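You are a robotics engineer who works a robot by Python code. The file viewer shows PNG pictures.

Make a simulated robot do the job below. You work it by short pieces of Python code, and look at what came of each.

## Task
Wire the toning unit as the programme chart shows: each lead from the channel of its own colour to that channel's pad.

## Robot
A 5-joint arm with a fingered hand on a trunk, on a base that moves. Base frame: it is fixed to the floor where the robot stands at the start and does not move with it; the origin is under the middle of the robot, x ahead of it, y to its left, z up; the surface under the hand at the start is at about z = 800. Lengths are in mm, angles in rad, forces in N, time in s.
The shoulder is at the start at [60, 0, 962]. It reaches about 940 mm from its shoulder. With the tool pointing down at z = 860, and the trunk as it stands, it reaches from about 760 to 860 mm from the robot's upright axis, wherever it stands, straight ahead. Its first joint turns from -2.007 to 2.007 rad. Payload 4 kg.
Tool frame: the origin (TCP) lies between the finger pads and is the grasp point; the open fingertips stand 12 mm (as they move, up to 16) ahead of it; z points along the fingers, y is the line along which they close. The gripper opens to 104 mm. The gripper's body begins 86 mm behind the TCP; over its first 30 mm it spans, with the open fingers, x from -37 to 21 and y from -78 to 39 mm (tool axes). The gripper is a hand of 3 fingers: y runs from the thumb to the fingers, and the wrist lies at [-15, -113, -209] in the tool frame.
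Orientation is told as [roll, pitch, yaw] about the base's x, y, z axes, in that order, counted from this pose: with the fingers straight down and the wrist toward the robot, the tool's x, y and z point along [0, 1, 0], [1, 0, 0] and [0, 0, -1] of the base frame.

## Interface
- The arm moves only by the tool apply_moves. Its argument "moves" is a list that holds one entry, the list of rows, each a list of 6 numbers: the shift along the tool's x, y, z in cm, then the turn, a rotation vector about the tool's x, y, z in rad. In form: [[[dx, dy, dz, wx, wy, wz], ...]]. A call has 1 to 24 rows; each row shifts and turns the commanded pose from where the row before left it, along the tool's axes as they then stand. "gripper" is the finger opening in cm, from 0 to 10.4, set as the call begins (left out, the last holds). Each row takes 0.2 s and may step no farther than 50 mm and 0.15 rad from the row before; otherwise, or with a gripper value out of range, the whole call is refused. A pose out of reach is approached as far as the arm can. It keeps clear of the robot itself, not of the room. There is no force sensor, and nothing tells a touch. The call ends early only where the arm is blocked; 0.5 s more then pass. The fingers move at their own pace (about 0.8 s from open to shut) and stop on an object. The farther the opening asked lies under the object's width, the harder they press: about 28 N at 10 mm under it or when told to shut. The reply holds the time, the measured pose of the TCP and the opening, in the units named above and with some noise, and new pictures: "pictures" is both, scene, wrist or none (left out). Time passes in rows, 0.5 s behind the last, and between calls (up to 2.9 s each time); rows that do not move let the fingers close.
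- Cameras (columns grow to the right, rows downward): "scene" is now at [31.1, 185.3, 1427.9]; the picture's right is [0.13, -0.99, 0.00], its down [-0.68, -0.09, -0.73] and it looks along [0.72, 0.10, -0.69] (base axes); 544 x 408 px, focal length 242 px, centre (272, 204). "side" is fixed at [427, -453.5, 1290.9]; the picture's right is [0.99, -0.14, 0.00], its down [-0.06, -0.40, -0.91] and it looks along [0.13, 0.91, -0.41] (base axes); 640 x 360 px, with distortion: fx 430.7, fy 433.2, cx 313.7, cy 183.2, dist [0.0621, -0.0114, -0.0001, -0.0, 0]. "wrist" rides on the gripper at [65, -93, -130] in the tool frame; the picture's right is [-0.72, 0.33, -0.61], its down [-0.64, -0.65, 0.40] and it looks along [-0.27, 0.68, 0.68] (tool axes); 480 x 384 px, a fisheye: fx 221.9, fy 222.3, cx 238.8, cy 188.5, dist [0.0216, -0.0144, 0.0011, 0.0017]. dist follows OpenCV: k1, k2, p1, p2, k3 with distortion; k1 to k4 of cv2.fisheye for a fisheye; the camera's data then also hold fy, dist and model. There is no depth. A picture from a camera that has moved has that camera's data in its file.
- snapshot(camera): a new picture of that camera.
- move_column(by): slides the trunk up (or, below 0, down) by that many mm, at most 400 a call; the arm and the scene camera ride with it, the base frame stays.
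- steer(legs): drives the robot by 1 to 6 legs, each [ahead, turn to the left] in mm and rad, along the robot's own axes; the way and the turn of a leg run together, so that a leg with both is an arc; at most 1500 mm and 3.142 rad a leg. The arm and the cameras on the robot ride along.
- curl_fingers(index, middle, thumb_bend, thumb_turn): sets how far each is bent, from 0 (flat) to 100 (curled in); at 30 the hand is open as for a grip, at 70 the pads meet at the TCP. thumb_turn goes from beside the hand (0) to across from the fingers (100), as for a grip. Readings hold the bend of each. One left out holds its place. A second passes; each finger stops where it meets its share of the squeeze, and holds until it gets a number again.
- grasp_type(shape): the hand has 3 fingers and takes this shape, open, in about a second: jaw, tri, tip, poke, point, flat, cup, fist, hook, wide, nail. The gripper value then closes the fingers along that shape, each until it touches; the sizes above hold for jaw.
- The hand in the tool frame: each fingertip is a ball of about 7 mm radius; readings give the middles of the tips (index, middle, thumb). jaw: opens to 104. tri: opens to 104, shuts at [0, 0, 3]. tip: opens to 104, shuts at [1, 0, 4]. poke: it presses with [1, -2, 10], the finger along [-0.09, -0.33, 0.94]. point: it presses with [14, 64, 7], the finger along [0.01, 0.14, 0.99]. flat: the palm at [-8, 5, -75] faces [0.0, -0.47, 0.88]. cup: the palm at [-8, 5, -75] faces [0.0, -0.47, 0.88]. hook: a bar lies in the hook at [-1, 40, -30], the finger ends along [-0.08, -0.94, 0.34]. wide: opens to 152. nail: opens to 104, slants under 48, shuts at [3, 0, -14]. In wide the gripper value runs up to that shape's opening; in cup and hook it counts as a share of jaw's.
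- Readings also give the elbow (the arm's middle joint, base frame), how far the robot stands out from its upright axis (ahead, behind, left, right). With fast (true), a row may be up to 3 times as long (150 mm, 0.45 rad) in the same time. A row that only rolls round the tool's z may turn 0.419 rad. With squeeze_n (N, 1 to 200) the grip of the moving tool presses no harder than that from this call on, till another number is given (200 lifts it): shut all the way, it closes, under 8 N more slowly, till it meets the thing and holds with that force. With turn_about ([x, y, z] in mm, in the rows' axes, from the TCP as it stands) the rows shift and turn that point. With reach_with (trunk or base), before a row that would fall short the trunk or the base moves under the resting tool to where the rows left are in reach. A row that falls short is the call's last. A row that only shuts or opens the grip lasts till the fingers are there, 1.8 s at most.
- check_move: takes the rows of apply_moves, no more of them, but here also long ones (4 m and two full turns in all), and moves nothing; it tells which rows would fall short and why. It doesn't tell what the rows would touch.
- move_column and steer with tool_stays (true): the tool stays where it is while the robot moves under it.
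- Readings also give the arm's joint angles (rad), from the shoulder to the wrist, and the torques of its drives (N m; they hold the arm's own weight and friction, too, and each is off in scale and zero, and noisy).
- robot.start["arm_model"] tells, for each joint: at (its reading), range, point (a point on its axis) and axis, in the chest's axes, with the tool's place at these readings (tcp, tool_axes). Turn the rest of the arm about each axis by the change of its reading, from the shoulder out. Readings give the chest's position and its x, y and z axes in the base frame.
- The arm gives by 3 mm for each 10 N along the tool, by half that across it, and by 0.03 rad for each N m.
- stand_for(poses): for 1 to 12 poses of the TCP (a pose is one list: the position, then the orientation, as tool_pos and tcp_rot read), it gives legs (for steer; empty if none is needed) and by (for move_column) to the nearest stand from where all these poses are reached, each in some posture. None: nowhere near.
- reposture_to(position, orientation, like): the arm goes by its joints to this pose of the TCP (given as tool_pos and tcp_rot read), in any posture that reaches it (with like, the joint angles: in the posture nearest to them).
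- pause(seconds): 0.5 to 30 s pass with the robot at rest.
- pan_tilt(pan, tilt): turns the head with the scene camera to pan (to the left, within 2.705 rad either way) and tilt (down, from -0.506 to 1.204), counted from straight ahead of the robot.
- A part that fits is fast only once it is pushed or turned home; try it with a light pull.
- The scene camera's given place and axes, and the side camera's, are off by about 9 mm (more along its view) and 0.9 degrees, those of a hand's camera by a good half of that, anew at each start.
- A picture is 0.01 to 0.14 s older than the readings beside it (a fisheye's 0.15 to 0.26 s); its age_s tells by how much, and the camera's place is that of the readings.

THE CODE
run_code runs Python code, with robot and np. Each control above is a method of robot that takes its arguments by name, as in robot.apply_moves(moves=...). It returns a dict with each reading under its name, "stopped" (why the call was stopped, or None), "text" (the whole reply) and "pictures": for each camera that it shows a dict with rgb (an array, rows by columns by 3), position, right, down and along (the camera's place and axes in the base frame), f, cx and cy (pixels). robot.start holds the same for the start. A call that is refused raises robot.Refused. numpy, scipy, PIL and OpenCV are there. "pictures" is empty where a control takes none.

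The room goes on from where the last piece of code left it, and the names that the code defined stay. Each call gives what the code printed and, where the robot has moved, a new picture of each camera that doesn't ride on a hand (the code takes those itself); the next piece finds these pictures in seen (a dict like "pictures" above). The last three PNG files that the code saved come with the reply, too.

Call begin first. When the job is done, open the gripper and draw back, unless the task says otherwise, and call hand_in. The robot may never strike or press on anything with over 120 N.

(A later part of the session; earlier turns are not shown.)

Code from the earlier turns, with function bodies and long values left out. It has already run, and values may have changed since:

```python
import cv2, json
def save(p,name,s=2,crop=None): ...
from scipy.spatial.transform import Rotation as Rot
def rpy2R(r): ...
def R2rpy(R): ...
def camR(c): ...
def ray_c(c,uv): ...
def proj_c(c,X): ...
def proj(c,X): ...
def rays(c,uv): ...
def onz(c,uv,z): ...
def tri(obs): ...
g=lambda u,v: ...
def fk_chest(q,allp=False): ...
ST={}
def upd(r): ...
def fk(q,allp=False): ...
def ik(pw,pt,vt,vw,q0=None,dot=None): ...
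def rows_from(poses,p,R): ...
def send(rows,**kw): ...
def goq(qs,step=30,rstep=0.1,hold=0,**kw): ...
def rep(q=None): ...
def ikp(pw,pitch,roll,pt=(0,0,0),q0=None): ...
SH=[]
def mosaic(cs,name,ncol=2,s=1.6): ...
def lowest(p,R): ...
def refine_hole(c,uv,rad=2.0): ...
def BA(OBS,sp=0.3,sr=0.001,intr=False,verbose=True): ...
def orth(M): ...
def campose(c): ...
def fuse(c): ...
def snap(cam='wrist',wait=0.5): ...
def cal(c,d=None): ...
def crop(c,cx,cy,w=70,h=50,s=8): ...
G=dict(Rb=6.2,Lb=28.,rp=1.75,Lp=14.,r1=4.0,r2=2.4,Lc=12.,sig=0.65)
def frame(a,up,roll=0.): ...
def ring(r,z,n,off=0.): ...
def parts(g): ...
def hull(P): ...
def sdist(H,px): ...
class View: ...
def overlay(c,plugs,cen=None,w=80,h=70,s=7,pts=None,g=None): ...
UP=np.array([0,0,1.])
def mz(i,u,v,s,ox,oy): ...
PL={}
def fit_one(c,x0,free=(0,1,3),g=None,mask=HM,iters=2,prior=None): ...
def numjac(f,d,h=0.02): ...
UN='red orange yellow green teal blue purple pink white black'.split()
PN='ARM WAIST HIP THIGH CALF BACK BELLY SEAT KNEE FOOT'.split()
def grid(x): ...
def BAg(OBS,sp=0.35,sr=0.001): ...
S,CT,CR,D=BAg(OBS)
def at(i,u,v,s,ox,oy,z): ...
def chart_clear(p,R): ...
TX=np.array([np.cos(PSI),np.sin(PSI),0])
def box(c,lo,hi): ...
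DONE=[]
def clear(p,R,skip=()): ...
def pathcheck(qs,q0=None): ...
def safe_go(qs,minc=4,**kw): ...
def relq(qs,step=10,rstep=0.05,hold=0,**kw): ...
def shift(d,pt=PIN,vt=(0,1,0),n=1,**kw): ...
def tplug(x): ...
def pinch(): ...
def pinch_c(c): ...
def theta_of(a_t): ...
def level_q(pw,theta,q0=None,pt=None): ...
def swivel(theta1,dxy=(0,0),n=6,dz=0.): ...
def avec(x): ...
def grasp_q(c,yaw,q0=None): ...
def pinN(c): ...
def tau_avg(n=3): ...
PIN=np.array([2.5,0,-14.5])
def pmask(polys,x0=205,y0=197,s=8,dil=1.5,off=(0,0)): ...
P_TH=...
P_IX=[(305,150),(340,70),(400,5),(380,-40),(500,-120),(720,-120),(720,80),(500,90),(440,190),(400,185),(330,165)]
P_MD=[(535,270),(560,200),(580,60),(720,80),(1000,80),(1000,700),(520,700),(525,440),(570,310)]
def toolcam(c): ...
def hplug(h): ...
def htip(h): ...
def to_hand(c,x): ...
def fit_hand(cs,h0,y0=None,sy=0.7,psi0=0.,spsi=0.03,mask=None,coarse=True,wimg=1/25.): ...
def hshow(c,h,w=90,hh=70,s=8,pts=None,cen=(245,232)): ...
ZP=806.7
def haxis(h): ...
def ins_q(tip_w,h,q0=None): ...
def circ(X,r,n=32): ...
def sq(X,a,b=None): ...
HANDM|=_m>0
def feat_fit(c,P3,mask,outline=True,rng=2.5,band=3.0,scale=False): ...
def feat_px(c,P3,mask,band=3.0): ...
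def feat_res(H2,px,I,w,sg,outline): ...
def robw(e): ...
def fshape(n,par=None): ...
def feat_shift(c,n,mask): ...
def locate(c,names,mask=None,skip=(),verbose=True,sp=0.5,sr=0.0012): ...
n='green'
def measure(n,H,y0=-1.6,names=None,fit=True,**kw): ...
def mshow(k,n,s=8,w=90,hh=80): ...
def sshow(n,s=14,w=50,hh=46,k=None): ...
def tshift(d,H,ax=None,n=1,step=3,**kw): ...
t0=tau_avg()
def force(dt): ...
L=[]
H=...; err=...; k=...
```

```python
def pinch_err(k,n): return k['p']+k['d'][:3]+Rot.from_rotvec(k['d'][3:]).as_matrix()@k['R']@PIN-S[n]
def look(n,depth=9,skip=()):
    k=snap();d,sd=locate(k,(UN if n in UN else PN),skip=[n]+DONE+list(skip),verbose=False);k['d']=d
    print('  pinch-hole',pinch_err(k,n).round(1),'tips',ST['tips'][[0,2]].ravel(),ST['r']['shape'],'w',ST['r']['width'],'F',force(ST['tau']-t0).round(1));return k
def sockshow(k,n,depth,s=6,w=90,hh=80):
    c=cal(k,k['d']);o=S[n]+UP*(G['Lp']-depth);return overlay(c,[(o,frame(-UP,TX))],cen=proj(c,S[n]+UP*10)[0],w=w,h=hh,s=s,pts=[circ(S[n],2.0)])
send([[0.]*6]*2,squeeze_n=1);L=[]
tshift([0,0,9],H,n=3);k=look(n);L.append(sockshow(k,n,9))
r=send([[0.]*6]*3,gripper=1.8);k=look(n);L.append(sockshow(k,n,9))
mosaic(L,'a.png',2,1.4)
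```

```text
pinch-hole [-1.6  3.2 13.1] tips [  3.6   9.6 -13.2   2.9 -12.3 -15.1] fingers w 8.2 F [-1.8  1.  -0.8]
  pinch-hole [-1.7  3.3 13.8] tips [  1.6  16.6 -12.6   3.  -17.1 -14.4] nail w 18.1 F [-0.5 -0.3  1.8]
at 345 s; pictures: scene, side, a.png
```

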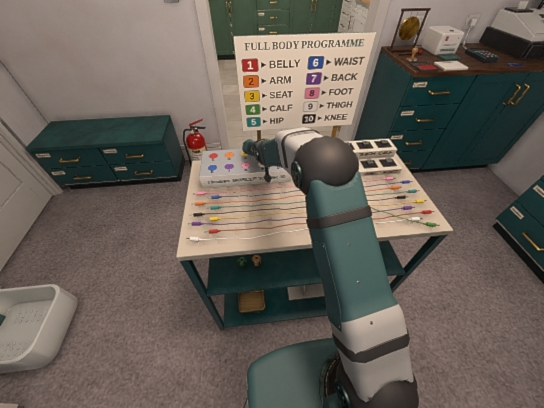

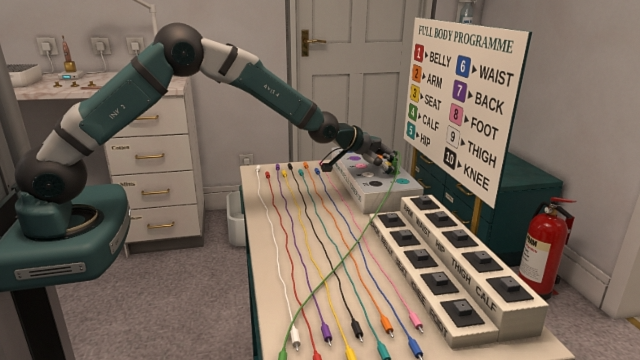

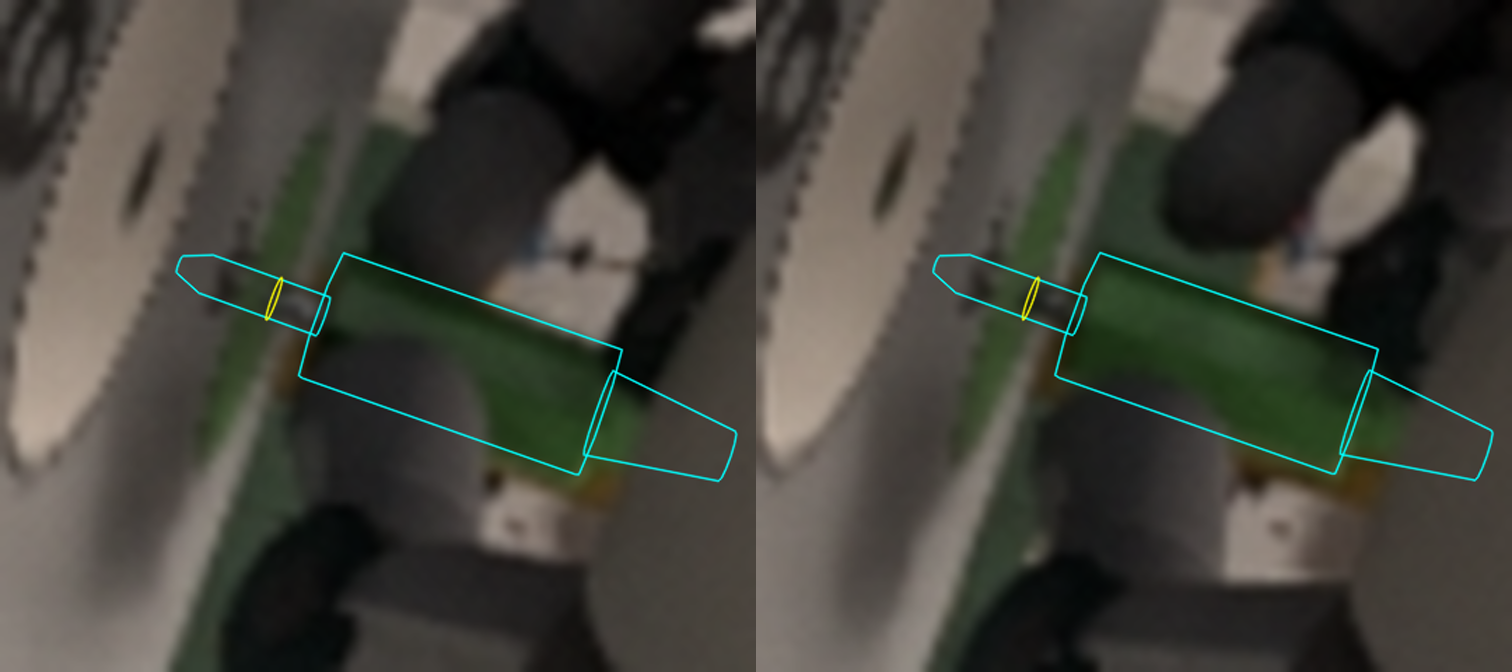

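```python
PC=np.array([2.8,-1.5,-14.3])
def pc_err(k,n): return k['p']+k['d'][:3]+Rot.from_rotvec(k['d'][3:]).as_matrix()@k['R']@PC-S[n]
e=pc_err(k,n);print(e);tshift([-e[0]*0.9,-e[1]*0.9,21-e[2]],H,n=2);k=look(n);print(pc_err(k,n));L=[sockshow(k,n,9)]
r=send([[0.]*6]*3,gripper=0,squeeze_n=20);k=look(n);L.append(sockshow(k,n,9))
for i in range(4):
    tshift([0,0,-3],H);k=look(n);L.append(sockshow(k,n,13.6))
    if force(ST['tau']-t0)[2]>14: break
mosaic(L,'a.png',3,1.1)
```

```text
[-2.426  2.02  13.443]
  pinch-hole [ 0.8  1.4 21.6] tips [  1.6  16.6 -12.6   3.  -17.1 -14.4] nail w 18.1 F [-1.2  0.1  0.7]
[ 0.11   0.041 21.236]
  pinch-hole [ 0.6  1.6 21.5] tips [  3.1   8.6 -12.2   3.4 -11.7 -16.1] nail w 5.7 F [-0.9  1.3  0. ]
  pinch-hole [ 1.1  1.8 21.1] tips [  4.4   9.1 -12.9   2.1 -12.9 -16.4] nail w 6.2 F [0.8 1.  4.7]
  pinch-hole [ 1.1  1.7 20.5] tips [  4.4   9.1 -12.9   2.1 -12.9 -16.4] nail w 6.2 F [1.1 2.2 7.4]
  pinch-hole [ 0.9  2.1 19.1] tips [  4.4   9.1 -12.9   1.  -12.4 -15.9] nail w 6.2 F [ 1.4  1.7 11.3]
  pinch-hole [ 0.7  2.4 17.7] tips [  4.4   9.1 -12.9   1.  -12.4 -15.9] nail w 6.3 F [ 2.2  1.8 13.3]
at 353 s; pictures: scene, side, a.png
```

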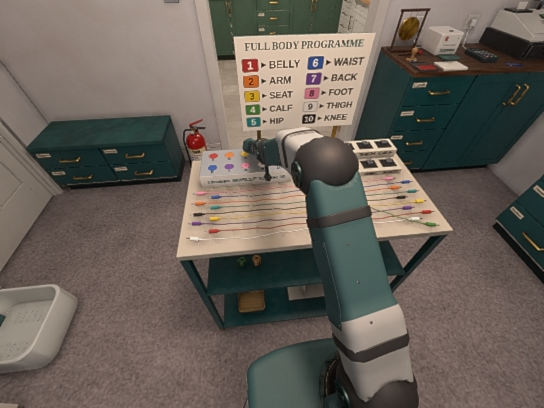

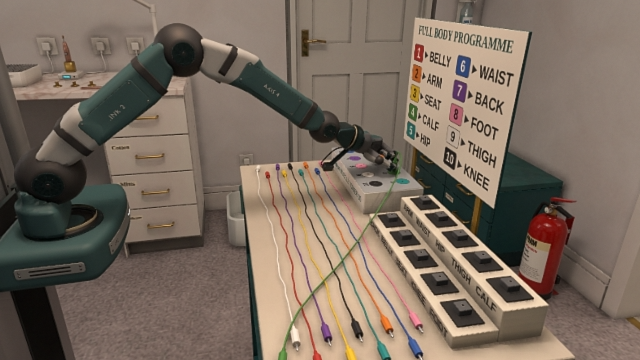

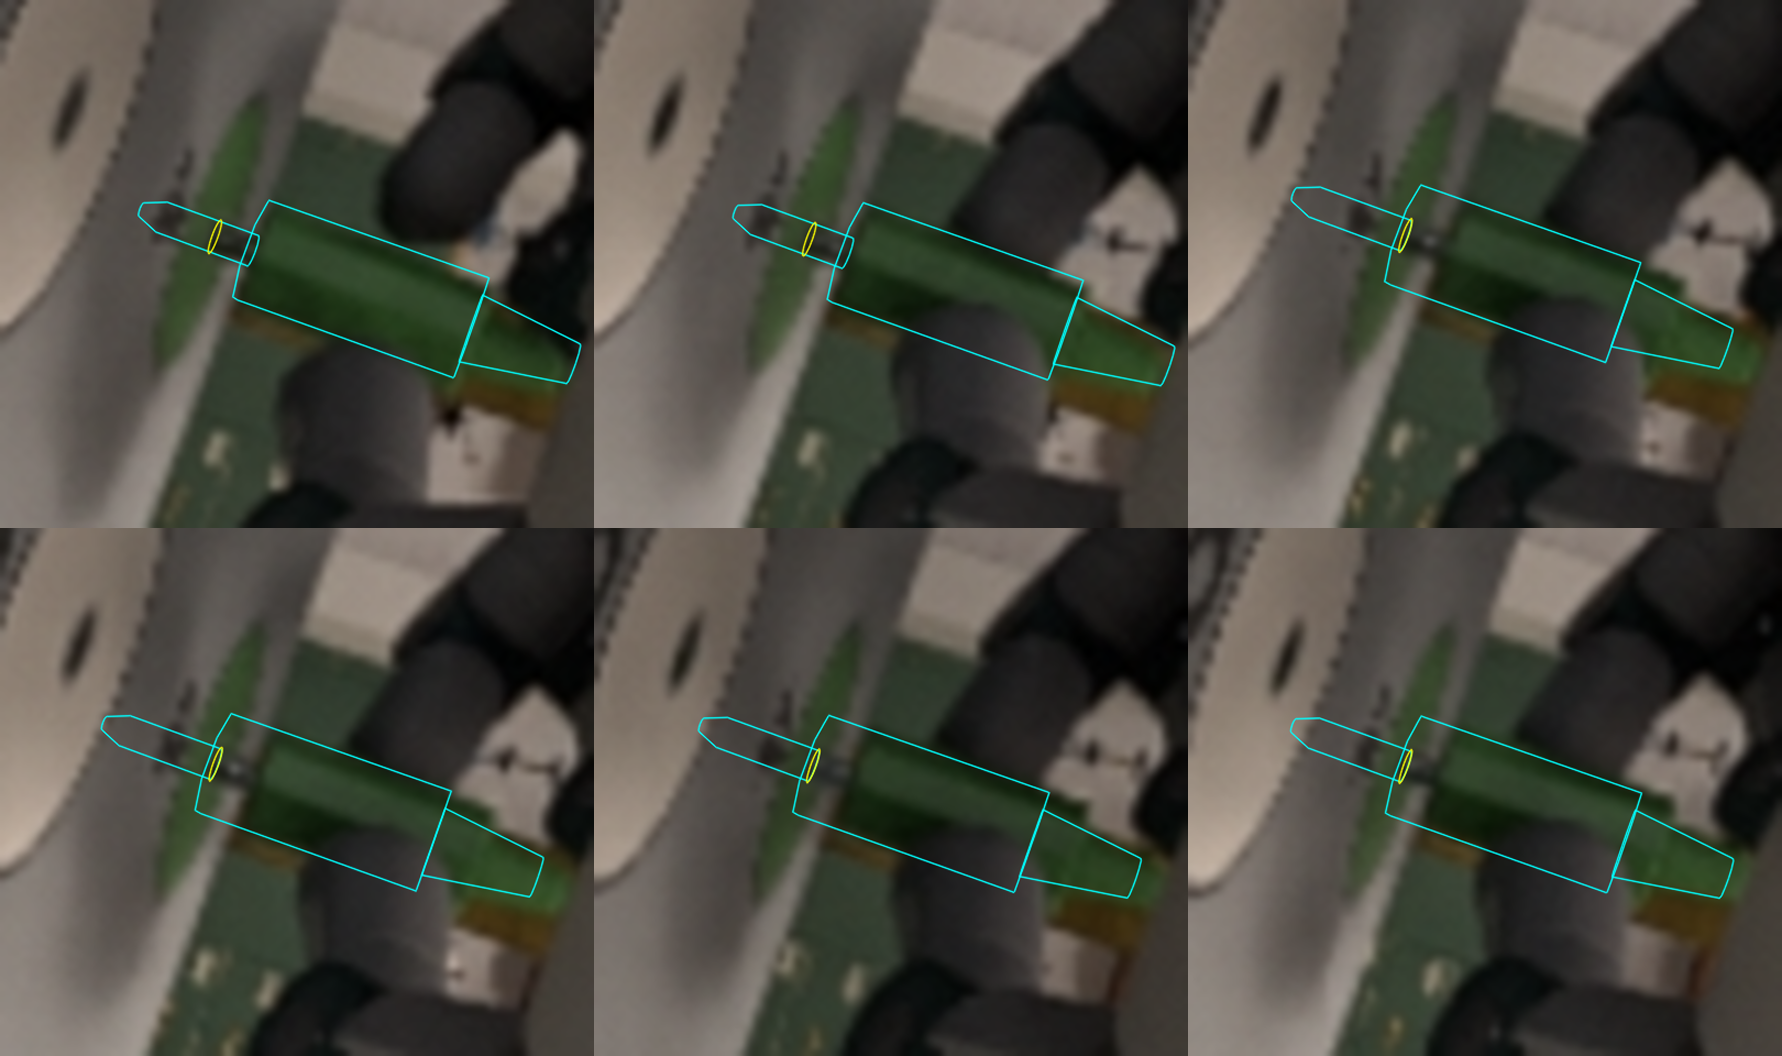

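```python
L=[]
for i in range(6):
    F=force(ST['tau']-t0)
    tshift([0.1*F[0],0.1*F[1],-3],H,squeeze_n=30);k=look(n);L.append(sockshow(k,n,13.6))
    if force(ST['tau']-t0)[2]>26 or pinch_err(k,n)[2]<11: break
mosaic(L,'a.png',3,1.1)
```

```text
pinch-hole [ 0.6  2.  13.5] tips [  2.8   9.3 -13.9   1.  -12.4 -15.9] nail w 6.2 F [ 0.4  1.4 12.3]
  pinch-hole [ 0.6  2.  13.3] tips [  2.8   9.3 -13.9   1.  -12.4 -15.9] nail w 6.2 F [ 0.2  1.3 16.8]
  pinch-hole [ 0.3  2.  12.4] tips [  3.8   8.7 -13.1   0.  -11.3 -15.4] nail w 6.0 F [ 0.9  0.3 20.4]
  pinch-hole [-0.   2.2 11.3] tips [  3.8   8.7 -13.1  -1.2 -12.3 -15.5] nail w 6.1 F [-1.1 -2.  23.3]
  pinch-hole [-0.3  2.4  9.3] tips [  3.8   8.7 -13.1  -2.1 -12.3 -17.5] nail w 5.8 F [-1.3 -2.5 26.4]
at 359 s; pictures: scene, side, a.png
```

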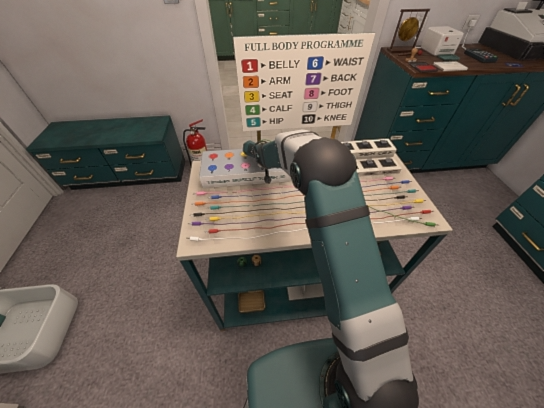

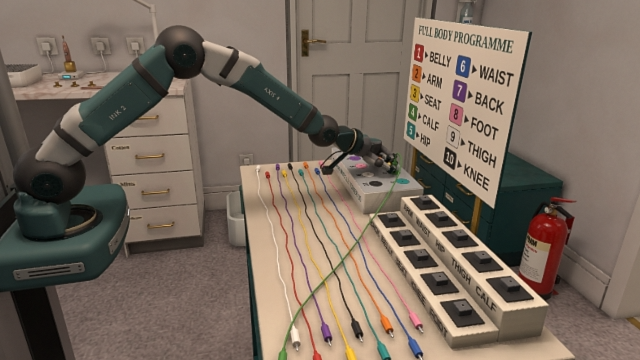

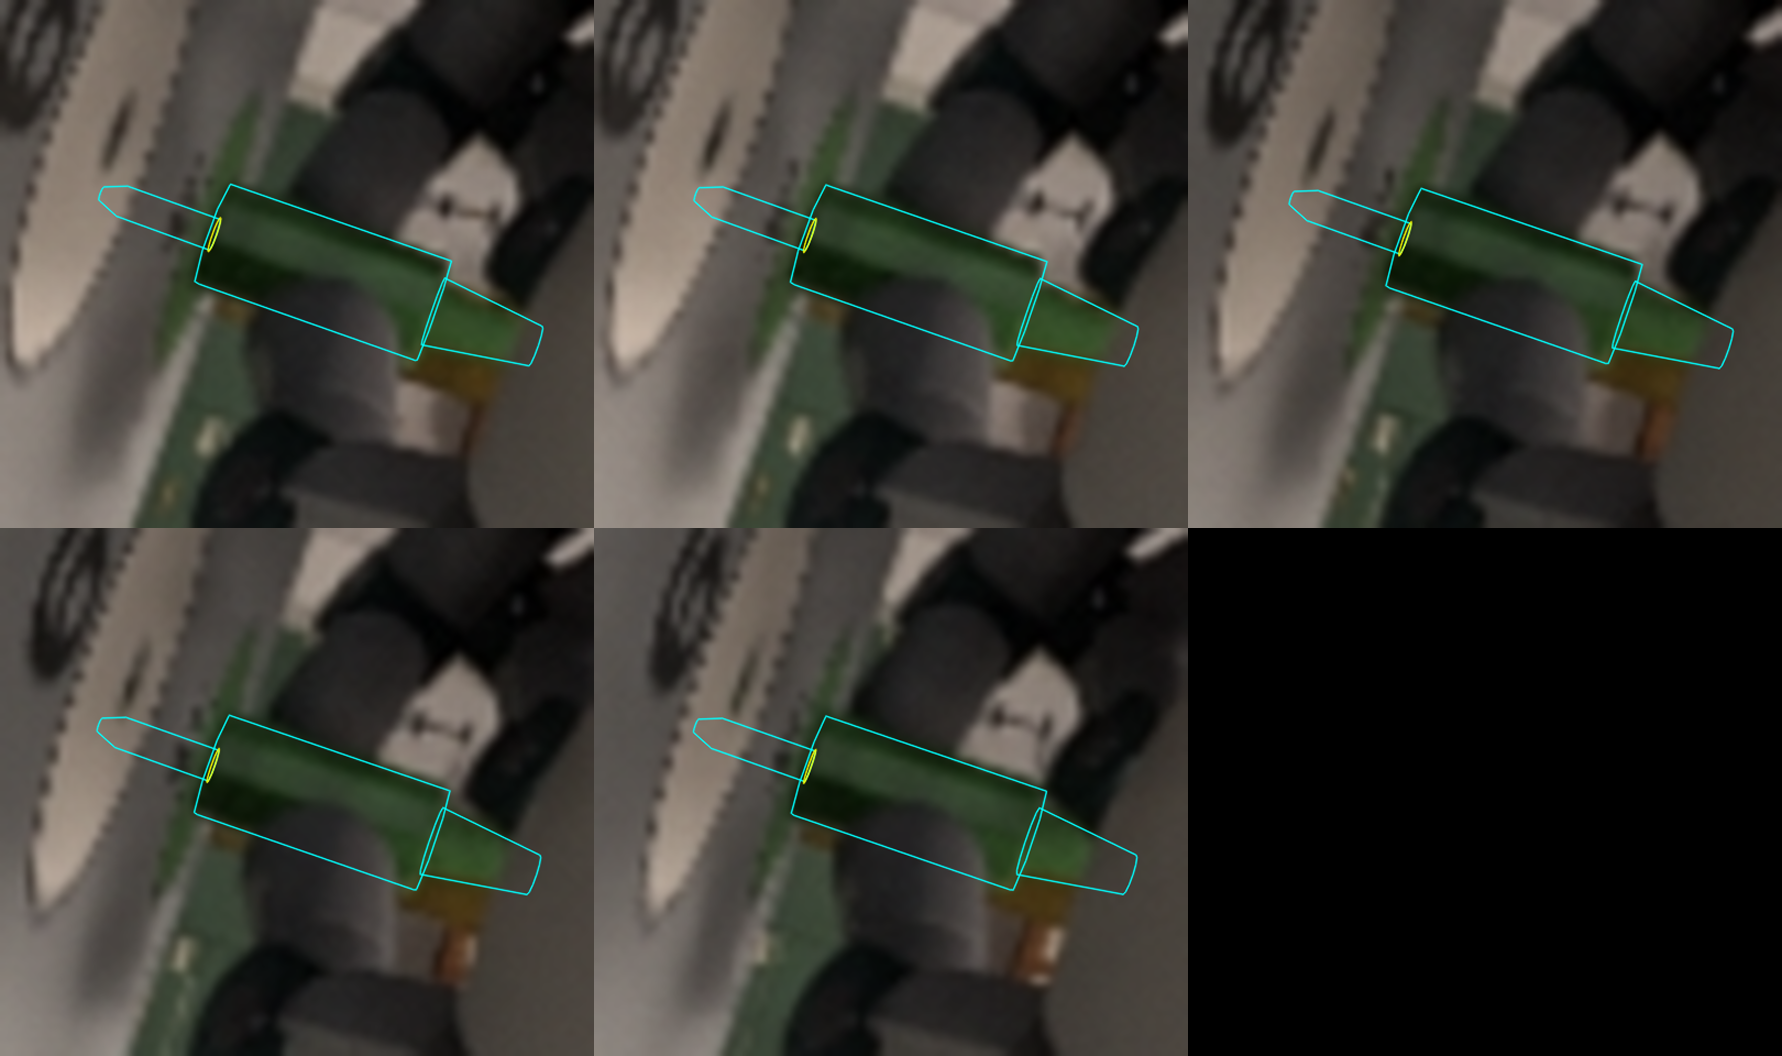

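```python
tshift([0,0,12],H,n=3);k=look(n);L=[]
for i in range(6):
    F=force(ST['tau']-t0)
    if F[2]<-2.5: break
    tshift([0.1*F[0],0.1*F[1],min(5,max(1.5,(F[2]+3)*0.6))],H);k=look(n)
L.append(sockshow(k,n,13.6))
tshift([0,0,-2],H)
r=send([[0.]*6]*3,gripper=2.2);k=look(n);L.append(sockshow(k,n,13.6))
def back_off(H,dist=35,up=12):
    p,R=fk(ST['q']);u=R[:,2].copy();u[2]=0;u/=np.linalg.norm(u)
    return tshift(-u*dist+UP*up,H,n=4,step=10)
back_off(H,35,14);k=look(n);L.append(sockshow(k,n,13.6))
mosaic(L,'a.png',3,1.1);save(k,'b.png',2)
```

```text
pinch-hole [-0.1  2.4 10.5] tips [  3.8   8.7 -13.1  -1.  -12.  -15.9] nail w 5.9 F [-2.3  0.5  7.5]
  pinch-hole [-0.1  2.1 11.4] tips [  3.8   8.7 -13.1   0.8 -11.6 -15.9] nail w 5.4 F [-0.   3.2  0.2]
  pinch-hole [ 0.2  2.  11.9] tips [  3.9   8.7 -13.3   0.8 -11.6 -15.9] nail w 5.3 F [-2.   2.4 -4.7]
  pinch-hole [-0.2  2.4 11.5] tips [  2.4  18.6 -13.7   2.  -17.9 -15.2] nail w 22.8 F [-2.4  1.2  2.3]
  pinch-hole [-30.4  17.8  24.8] tips [  2.4  18.6 -13.7   2.  -17.9 -15.2] nail w 22.8 F [-3.1 -0.6  2.2]
at 367 s; pictures: scene, side, a.png, b.png
```

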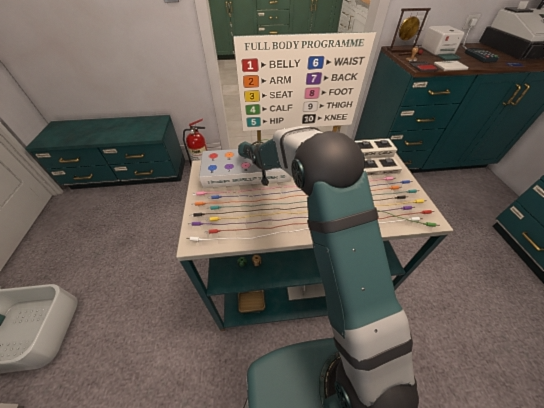

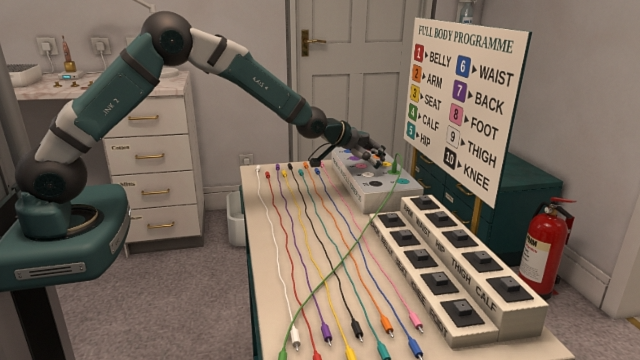

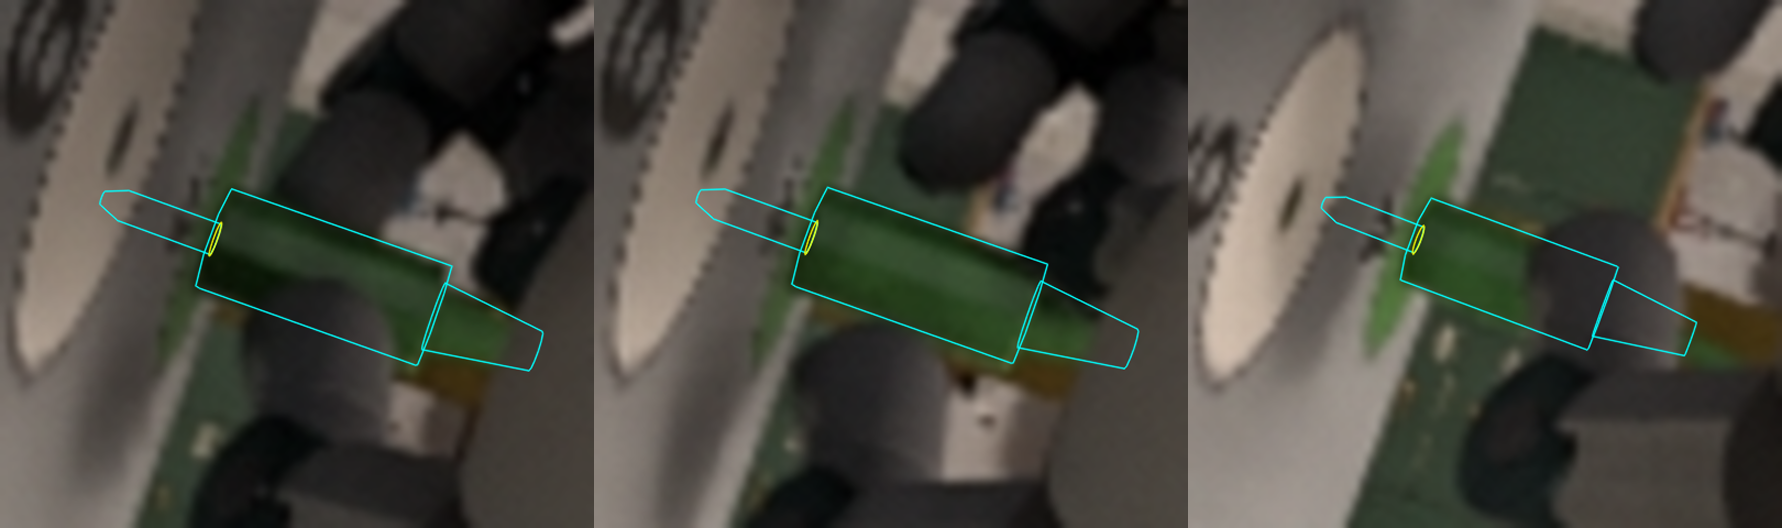

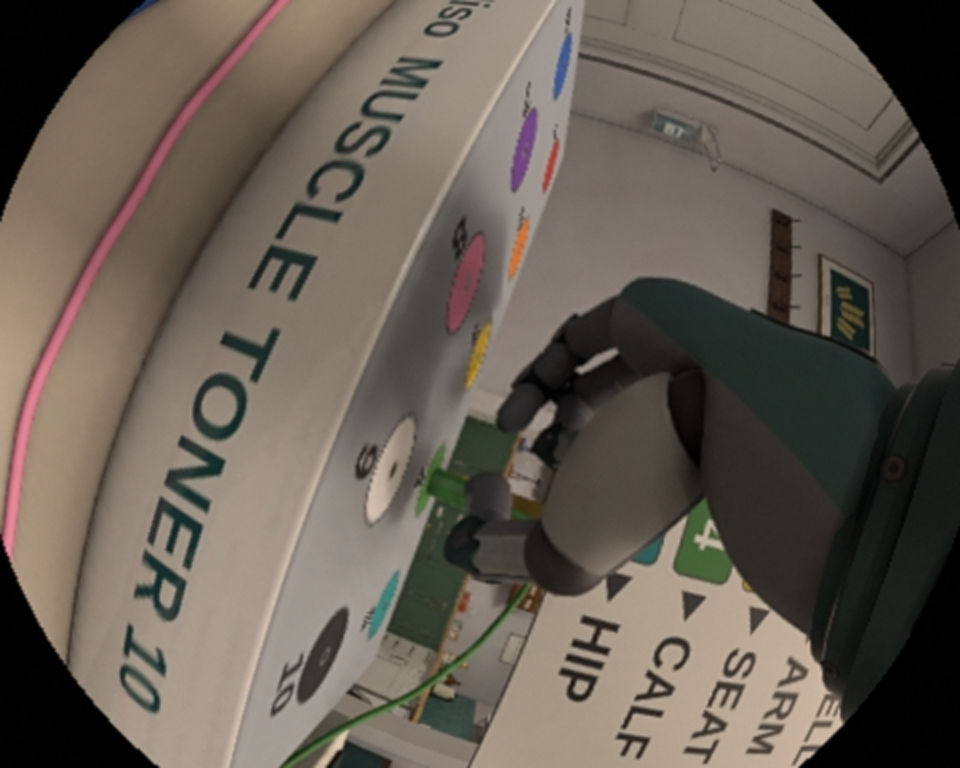

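```python
DONE.append('green')
tshift([-50,10,70],H,n=3,step=25)
qs=[ikp(np.array([560,400,980.]),0.9,0.0)[0],ikp(np.array([480,80,930.]),0.8,0.4)[0],ikp(np.array([470,-10,860.]),0.8,0.5)[0]]
safe_go(qs);k=snap();save(k,'a.png',2)
```

```text
at 376 s; pictures: scene, side, a.png
```

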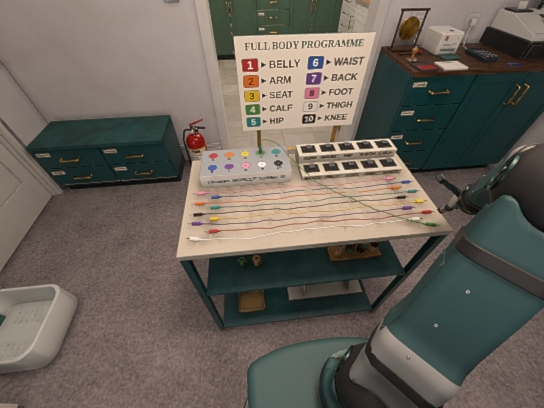

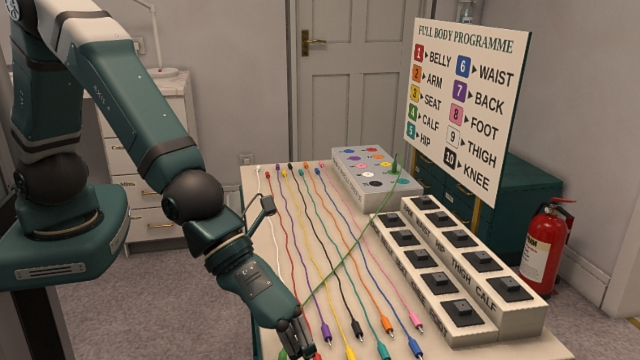

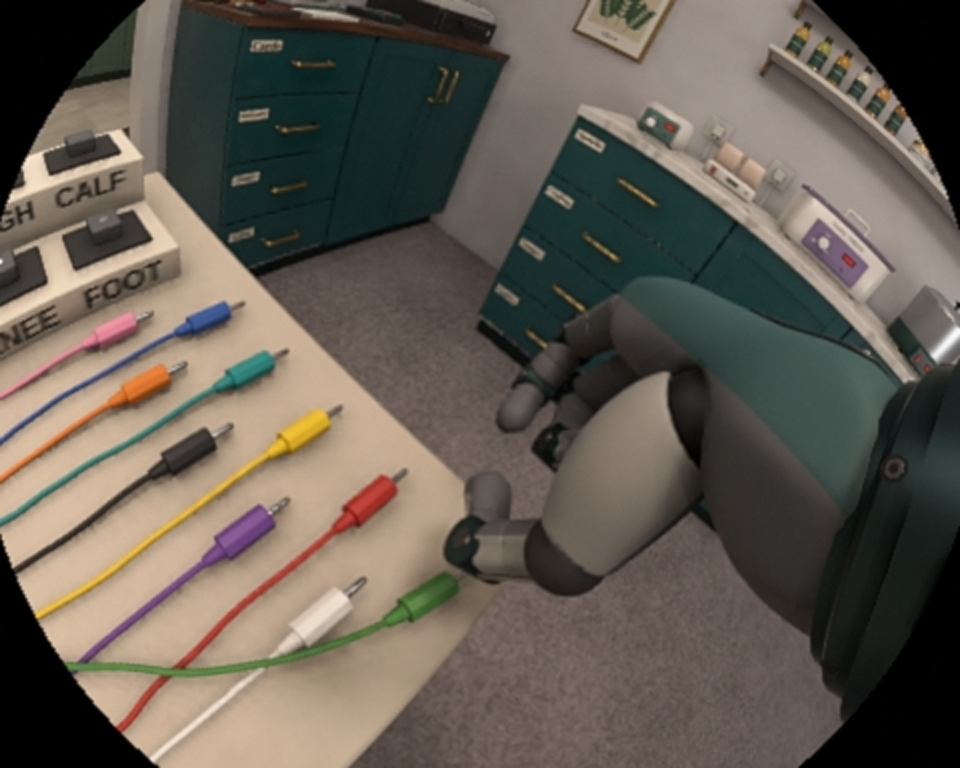

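```python
OM=HANDM.copy()
_m=np.zeros((384,480),np.uint8);cv2.fillPoly(_m,[np.array([(229,240),(243,233),(257,240),(258,258),(225,262)],np.int32)],1);OM|=_m>0
def find_plug(c,uv,yaw):
    X=onz(cal(c),uv,ZP)[0];return np.r_[X,yaw,0,0]
def look_pose(x,sd_):
    return grasp_q(np.r_[x[:2],838]+avec(x)*(-35 if sd_=='L' else 20),x[3])[0]
def see_plug(n,sd_,c=None):
    c=c or snap();x=PL[n,sd_]['x'].copy();x[2]=ZP
    x2,v,e=fit_one(cal(c),x,mask=OM,iters=3);print(n,sd_,'plug',x2[:4].round(3),'moved',(x2-x)[[0,1,3]].round(2),np.round(e,1));PL[n,sd_]['x']=x2
    return overlay(cal(c),[tplug(x2)],w=110,h=90,s=6)
def pick(n,sd_,back=1.0,sq=6,theta=None,dxy=(0,0),opening=2.2,lift=12):
    global t0
    x=PL[n,sd_]['x'];tg=np.r_[x[:2],0]-back*avec(x)
    q,e,a=grasp_q(tg+[0,0,838],x[3]);print('theta',theta_of(a).round(1),e)
    goq([q,grasp_q(tg+[0,0,819],x[3])[0]],step=12,gripper=opening);c=snap();t0=tau_avg(2)
    shift(tg+[0,0,813]-pinN(c));c=snap();print(' ',(pinN(c)-tg).round(1),force(c['tau']-t0).round(1))
    d=tg+[0,0,808.5]-pinN(c);d[:2]*=0.6
    for i in range(4):
        shift(d);c=snap();F=force((c['tau']+tau_avg(1))/2-t0);print(' ',(pinN(c)-tg).round(1),F.round(1))
        if F[2]>1.0 or pinN(c)[2]<808.0: break
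        d=np.array([0,0,-1.0])
    ims=[c]
    r=send([[0.]*6]*2,gripper=0,squeeze_n=sq);c0=snap();print('  closed',(pinN(c0)-tg).round(1),r['width'],force(c0['tau']-t0).round(1));ims.append(c0)
    if theta is not None: swivel(theta,dxy);c0=snap();ims.append(c0)
    shift([0,0,lift],n=2,step=8);c1=snap(wait=1);ims.append(c1);print('  lifted',ST['r']['width'],ST['tips'][[0,2]].ravel())
    u=c1['R'].T@UP;th=np.arctan2(-u[2],abs(u[0]))*(1 if sd_=='L' else -1);a=np.array([np.sin(th),0,np.cos(th)])
    H=np.r_[np.array([2.5,-1.6,-14.5])-2.2*u+back*a,th,0,0]
    return H,ims
PL['green','R']['x']=find_plug(k,(214,298),-1.7);im=see_plug('green','R',k)
x=PL['green','R']['x'];safe_go(look_pose(x,'R'));im2=see_plug('green','R');print(theta_of(grasp_q(np.r_[PL['green','R']['x'][:2],809],PL['green','R']['x'][3])[2]))
mosaic([im,im2],'a.png',2,1);save(SH[-1],'b.png',2)
```

```text
green R plug [445.95   22.918 806.7    -1.754] moved [ 0.29  0.14 -0.05] [4. 8.]
green R plug [445.745  23.09  806.7    -1.76 ] moved [-0.21  0.17 -0.01] [2.5 4.6]
-63.15150155611468
at 380 s; pictures: scene, side, a.png, b.png
```

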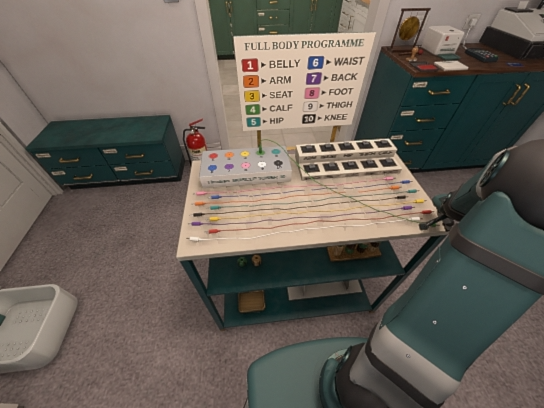

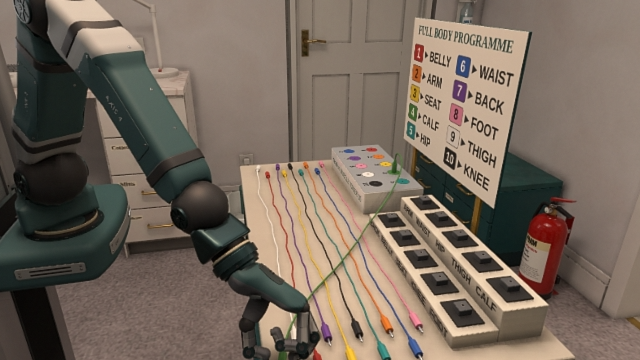

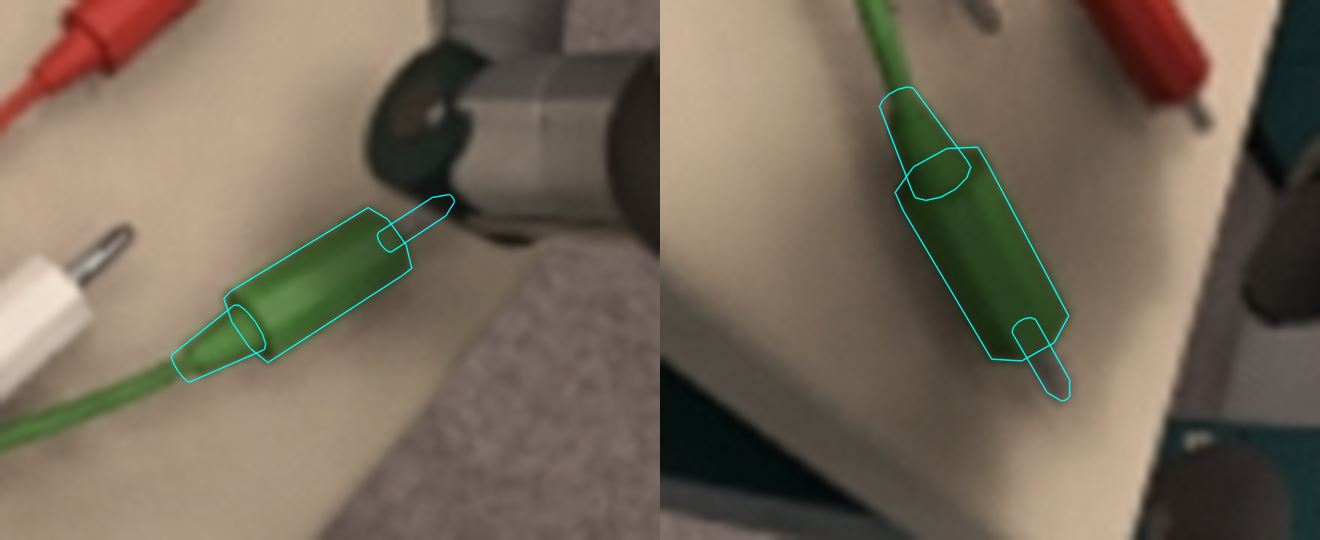

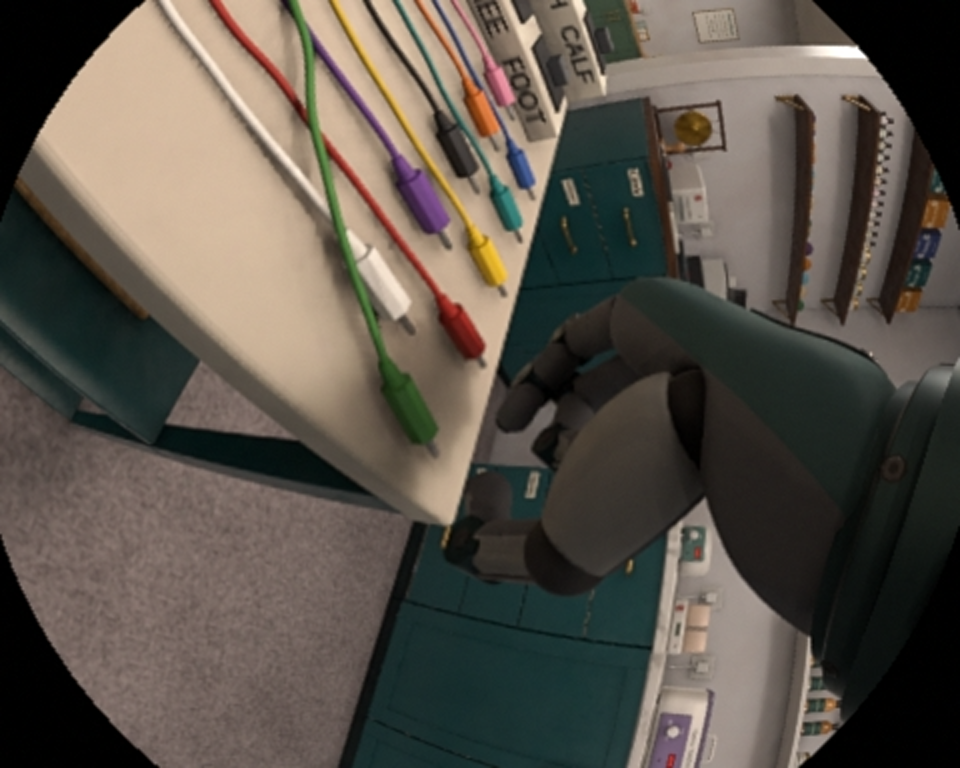

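```python
H,ims=pick('green','R',back=2.0,sq=6);print(H)
mosaic([crop(c,250,232,90,80,7)[0] for c in ims]+[hshow(ims[-1],H,90,80,7,cen=(250,232))],'a.png',2,1)
```

```text
theta -63.3 3.7177036334689214e-13
  [ -0.3   0.1 813.3] [-0.1 -0.2 -0.1]
  [ -0.4   0.3 808.9] [ 0.9 -1.3 -1.3]
  [ -0.2   0.3 808.5] [-1.  -0.3  2.4]
  closed [ -0.2  -0.6 809.8] 8.0 [ 0.1 -1.3  3.3]
  lifted 7.4 [  3.1  10.  -12.5   2.4 -14.5 -14.8]
[  1.69   -1.603 -11.639  -1.109   0.      0.   ]
at 391 s; pictures: scene, side, a.png
```

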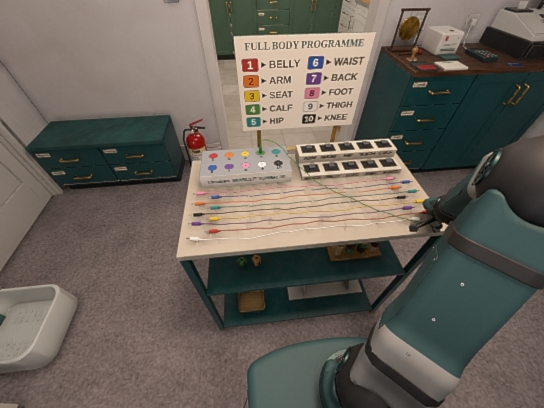

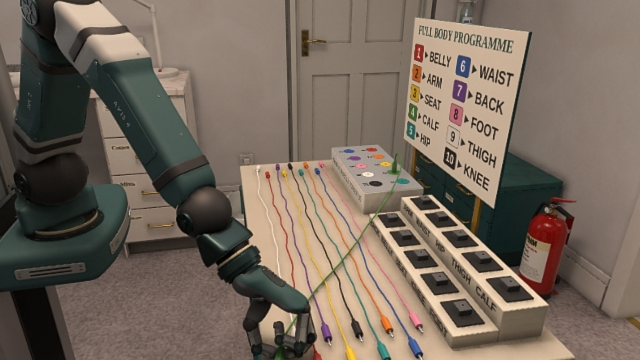

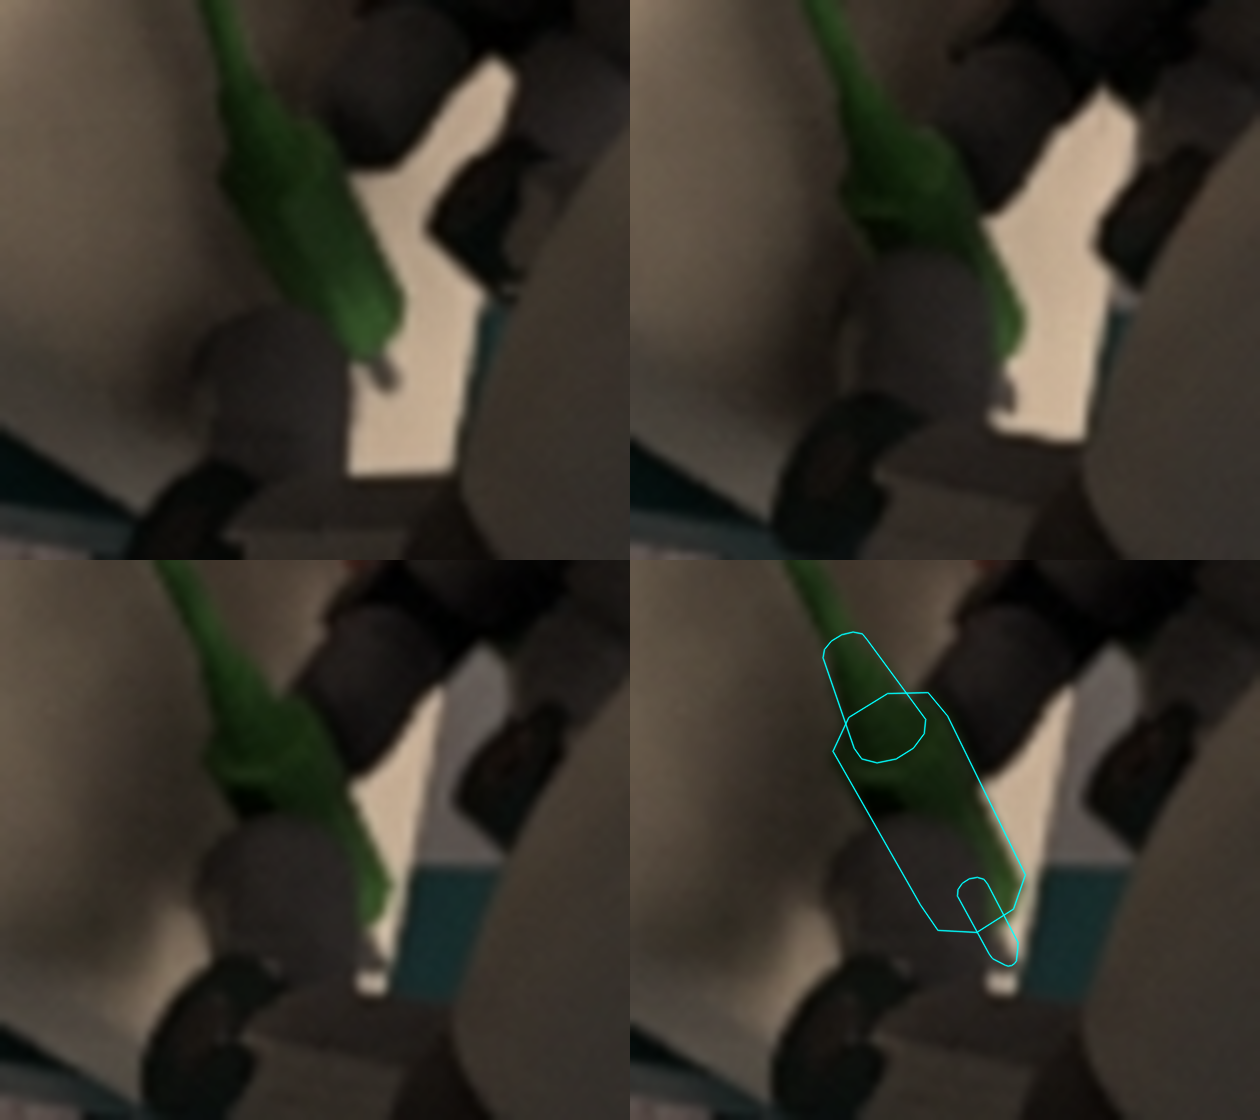

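```python
NMR=pmask([P_TH,P_IX,P_MD],dil=0.8)
p0=pinN(ims[-1])
qa=level_q(p0+[15,15,45],-63)[0];qb=level_q(np.array([540,90,900.]),-63)[0];qc=ins_q([620,110,890],H)
print(qa,qb,qc,pathcheck([qa,qb,qc]))
relq([qa,qb],step=15,rstep=0.08);k1=snap()
relq([qc],step=20,rstep=0.08);k2=snap()
L=[]
for k in(k1,k2):
    h1,sd_,e=fit_hand(k,H,y0=-1.6,mask=NMR);print(h1,htip(h1),sd_,np.round(e,1));H=h1;L+=[crop(k,250,228,80,80,8)[0],hshow(k,H,80,80,8,cen=(250,228))]
mosaic(L,'a.png',2,1);save(k2,'b.png',2)
```

```text
[ 0.766  0.315  2.054 -0.007 -0.703] [ 0.613  0.34   1.894  0.128 -0.703] [ 0.58   0.472  2.017 -0.554  1.28 ] (14.1, 'table')
[  0.908  -1.841 -11.147  -1.132  -0.003   0.034] [-23.027  -1.932   0.097] [0.496 0.593 0.695] [ 5.6 14.6]
[  0.759  -1.819 -10.813  -1.12   -0.     -0.008] [-23.048  -1.832   0.701] [0.49 0.47 0.61] [ 6.3 19.6]
at 400 s; pictures: scene, side, a.png, b.png
```

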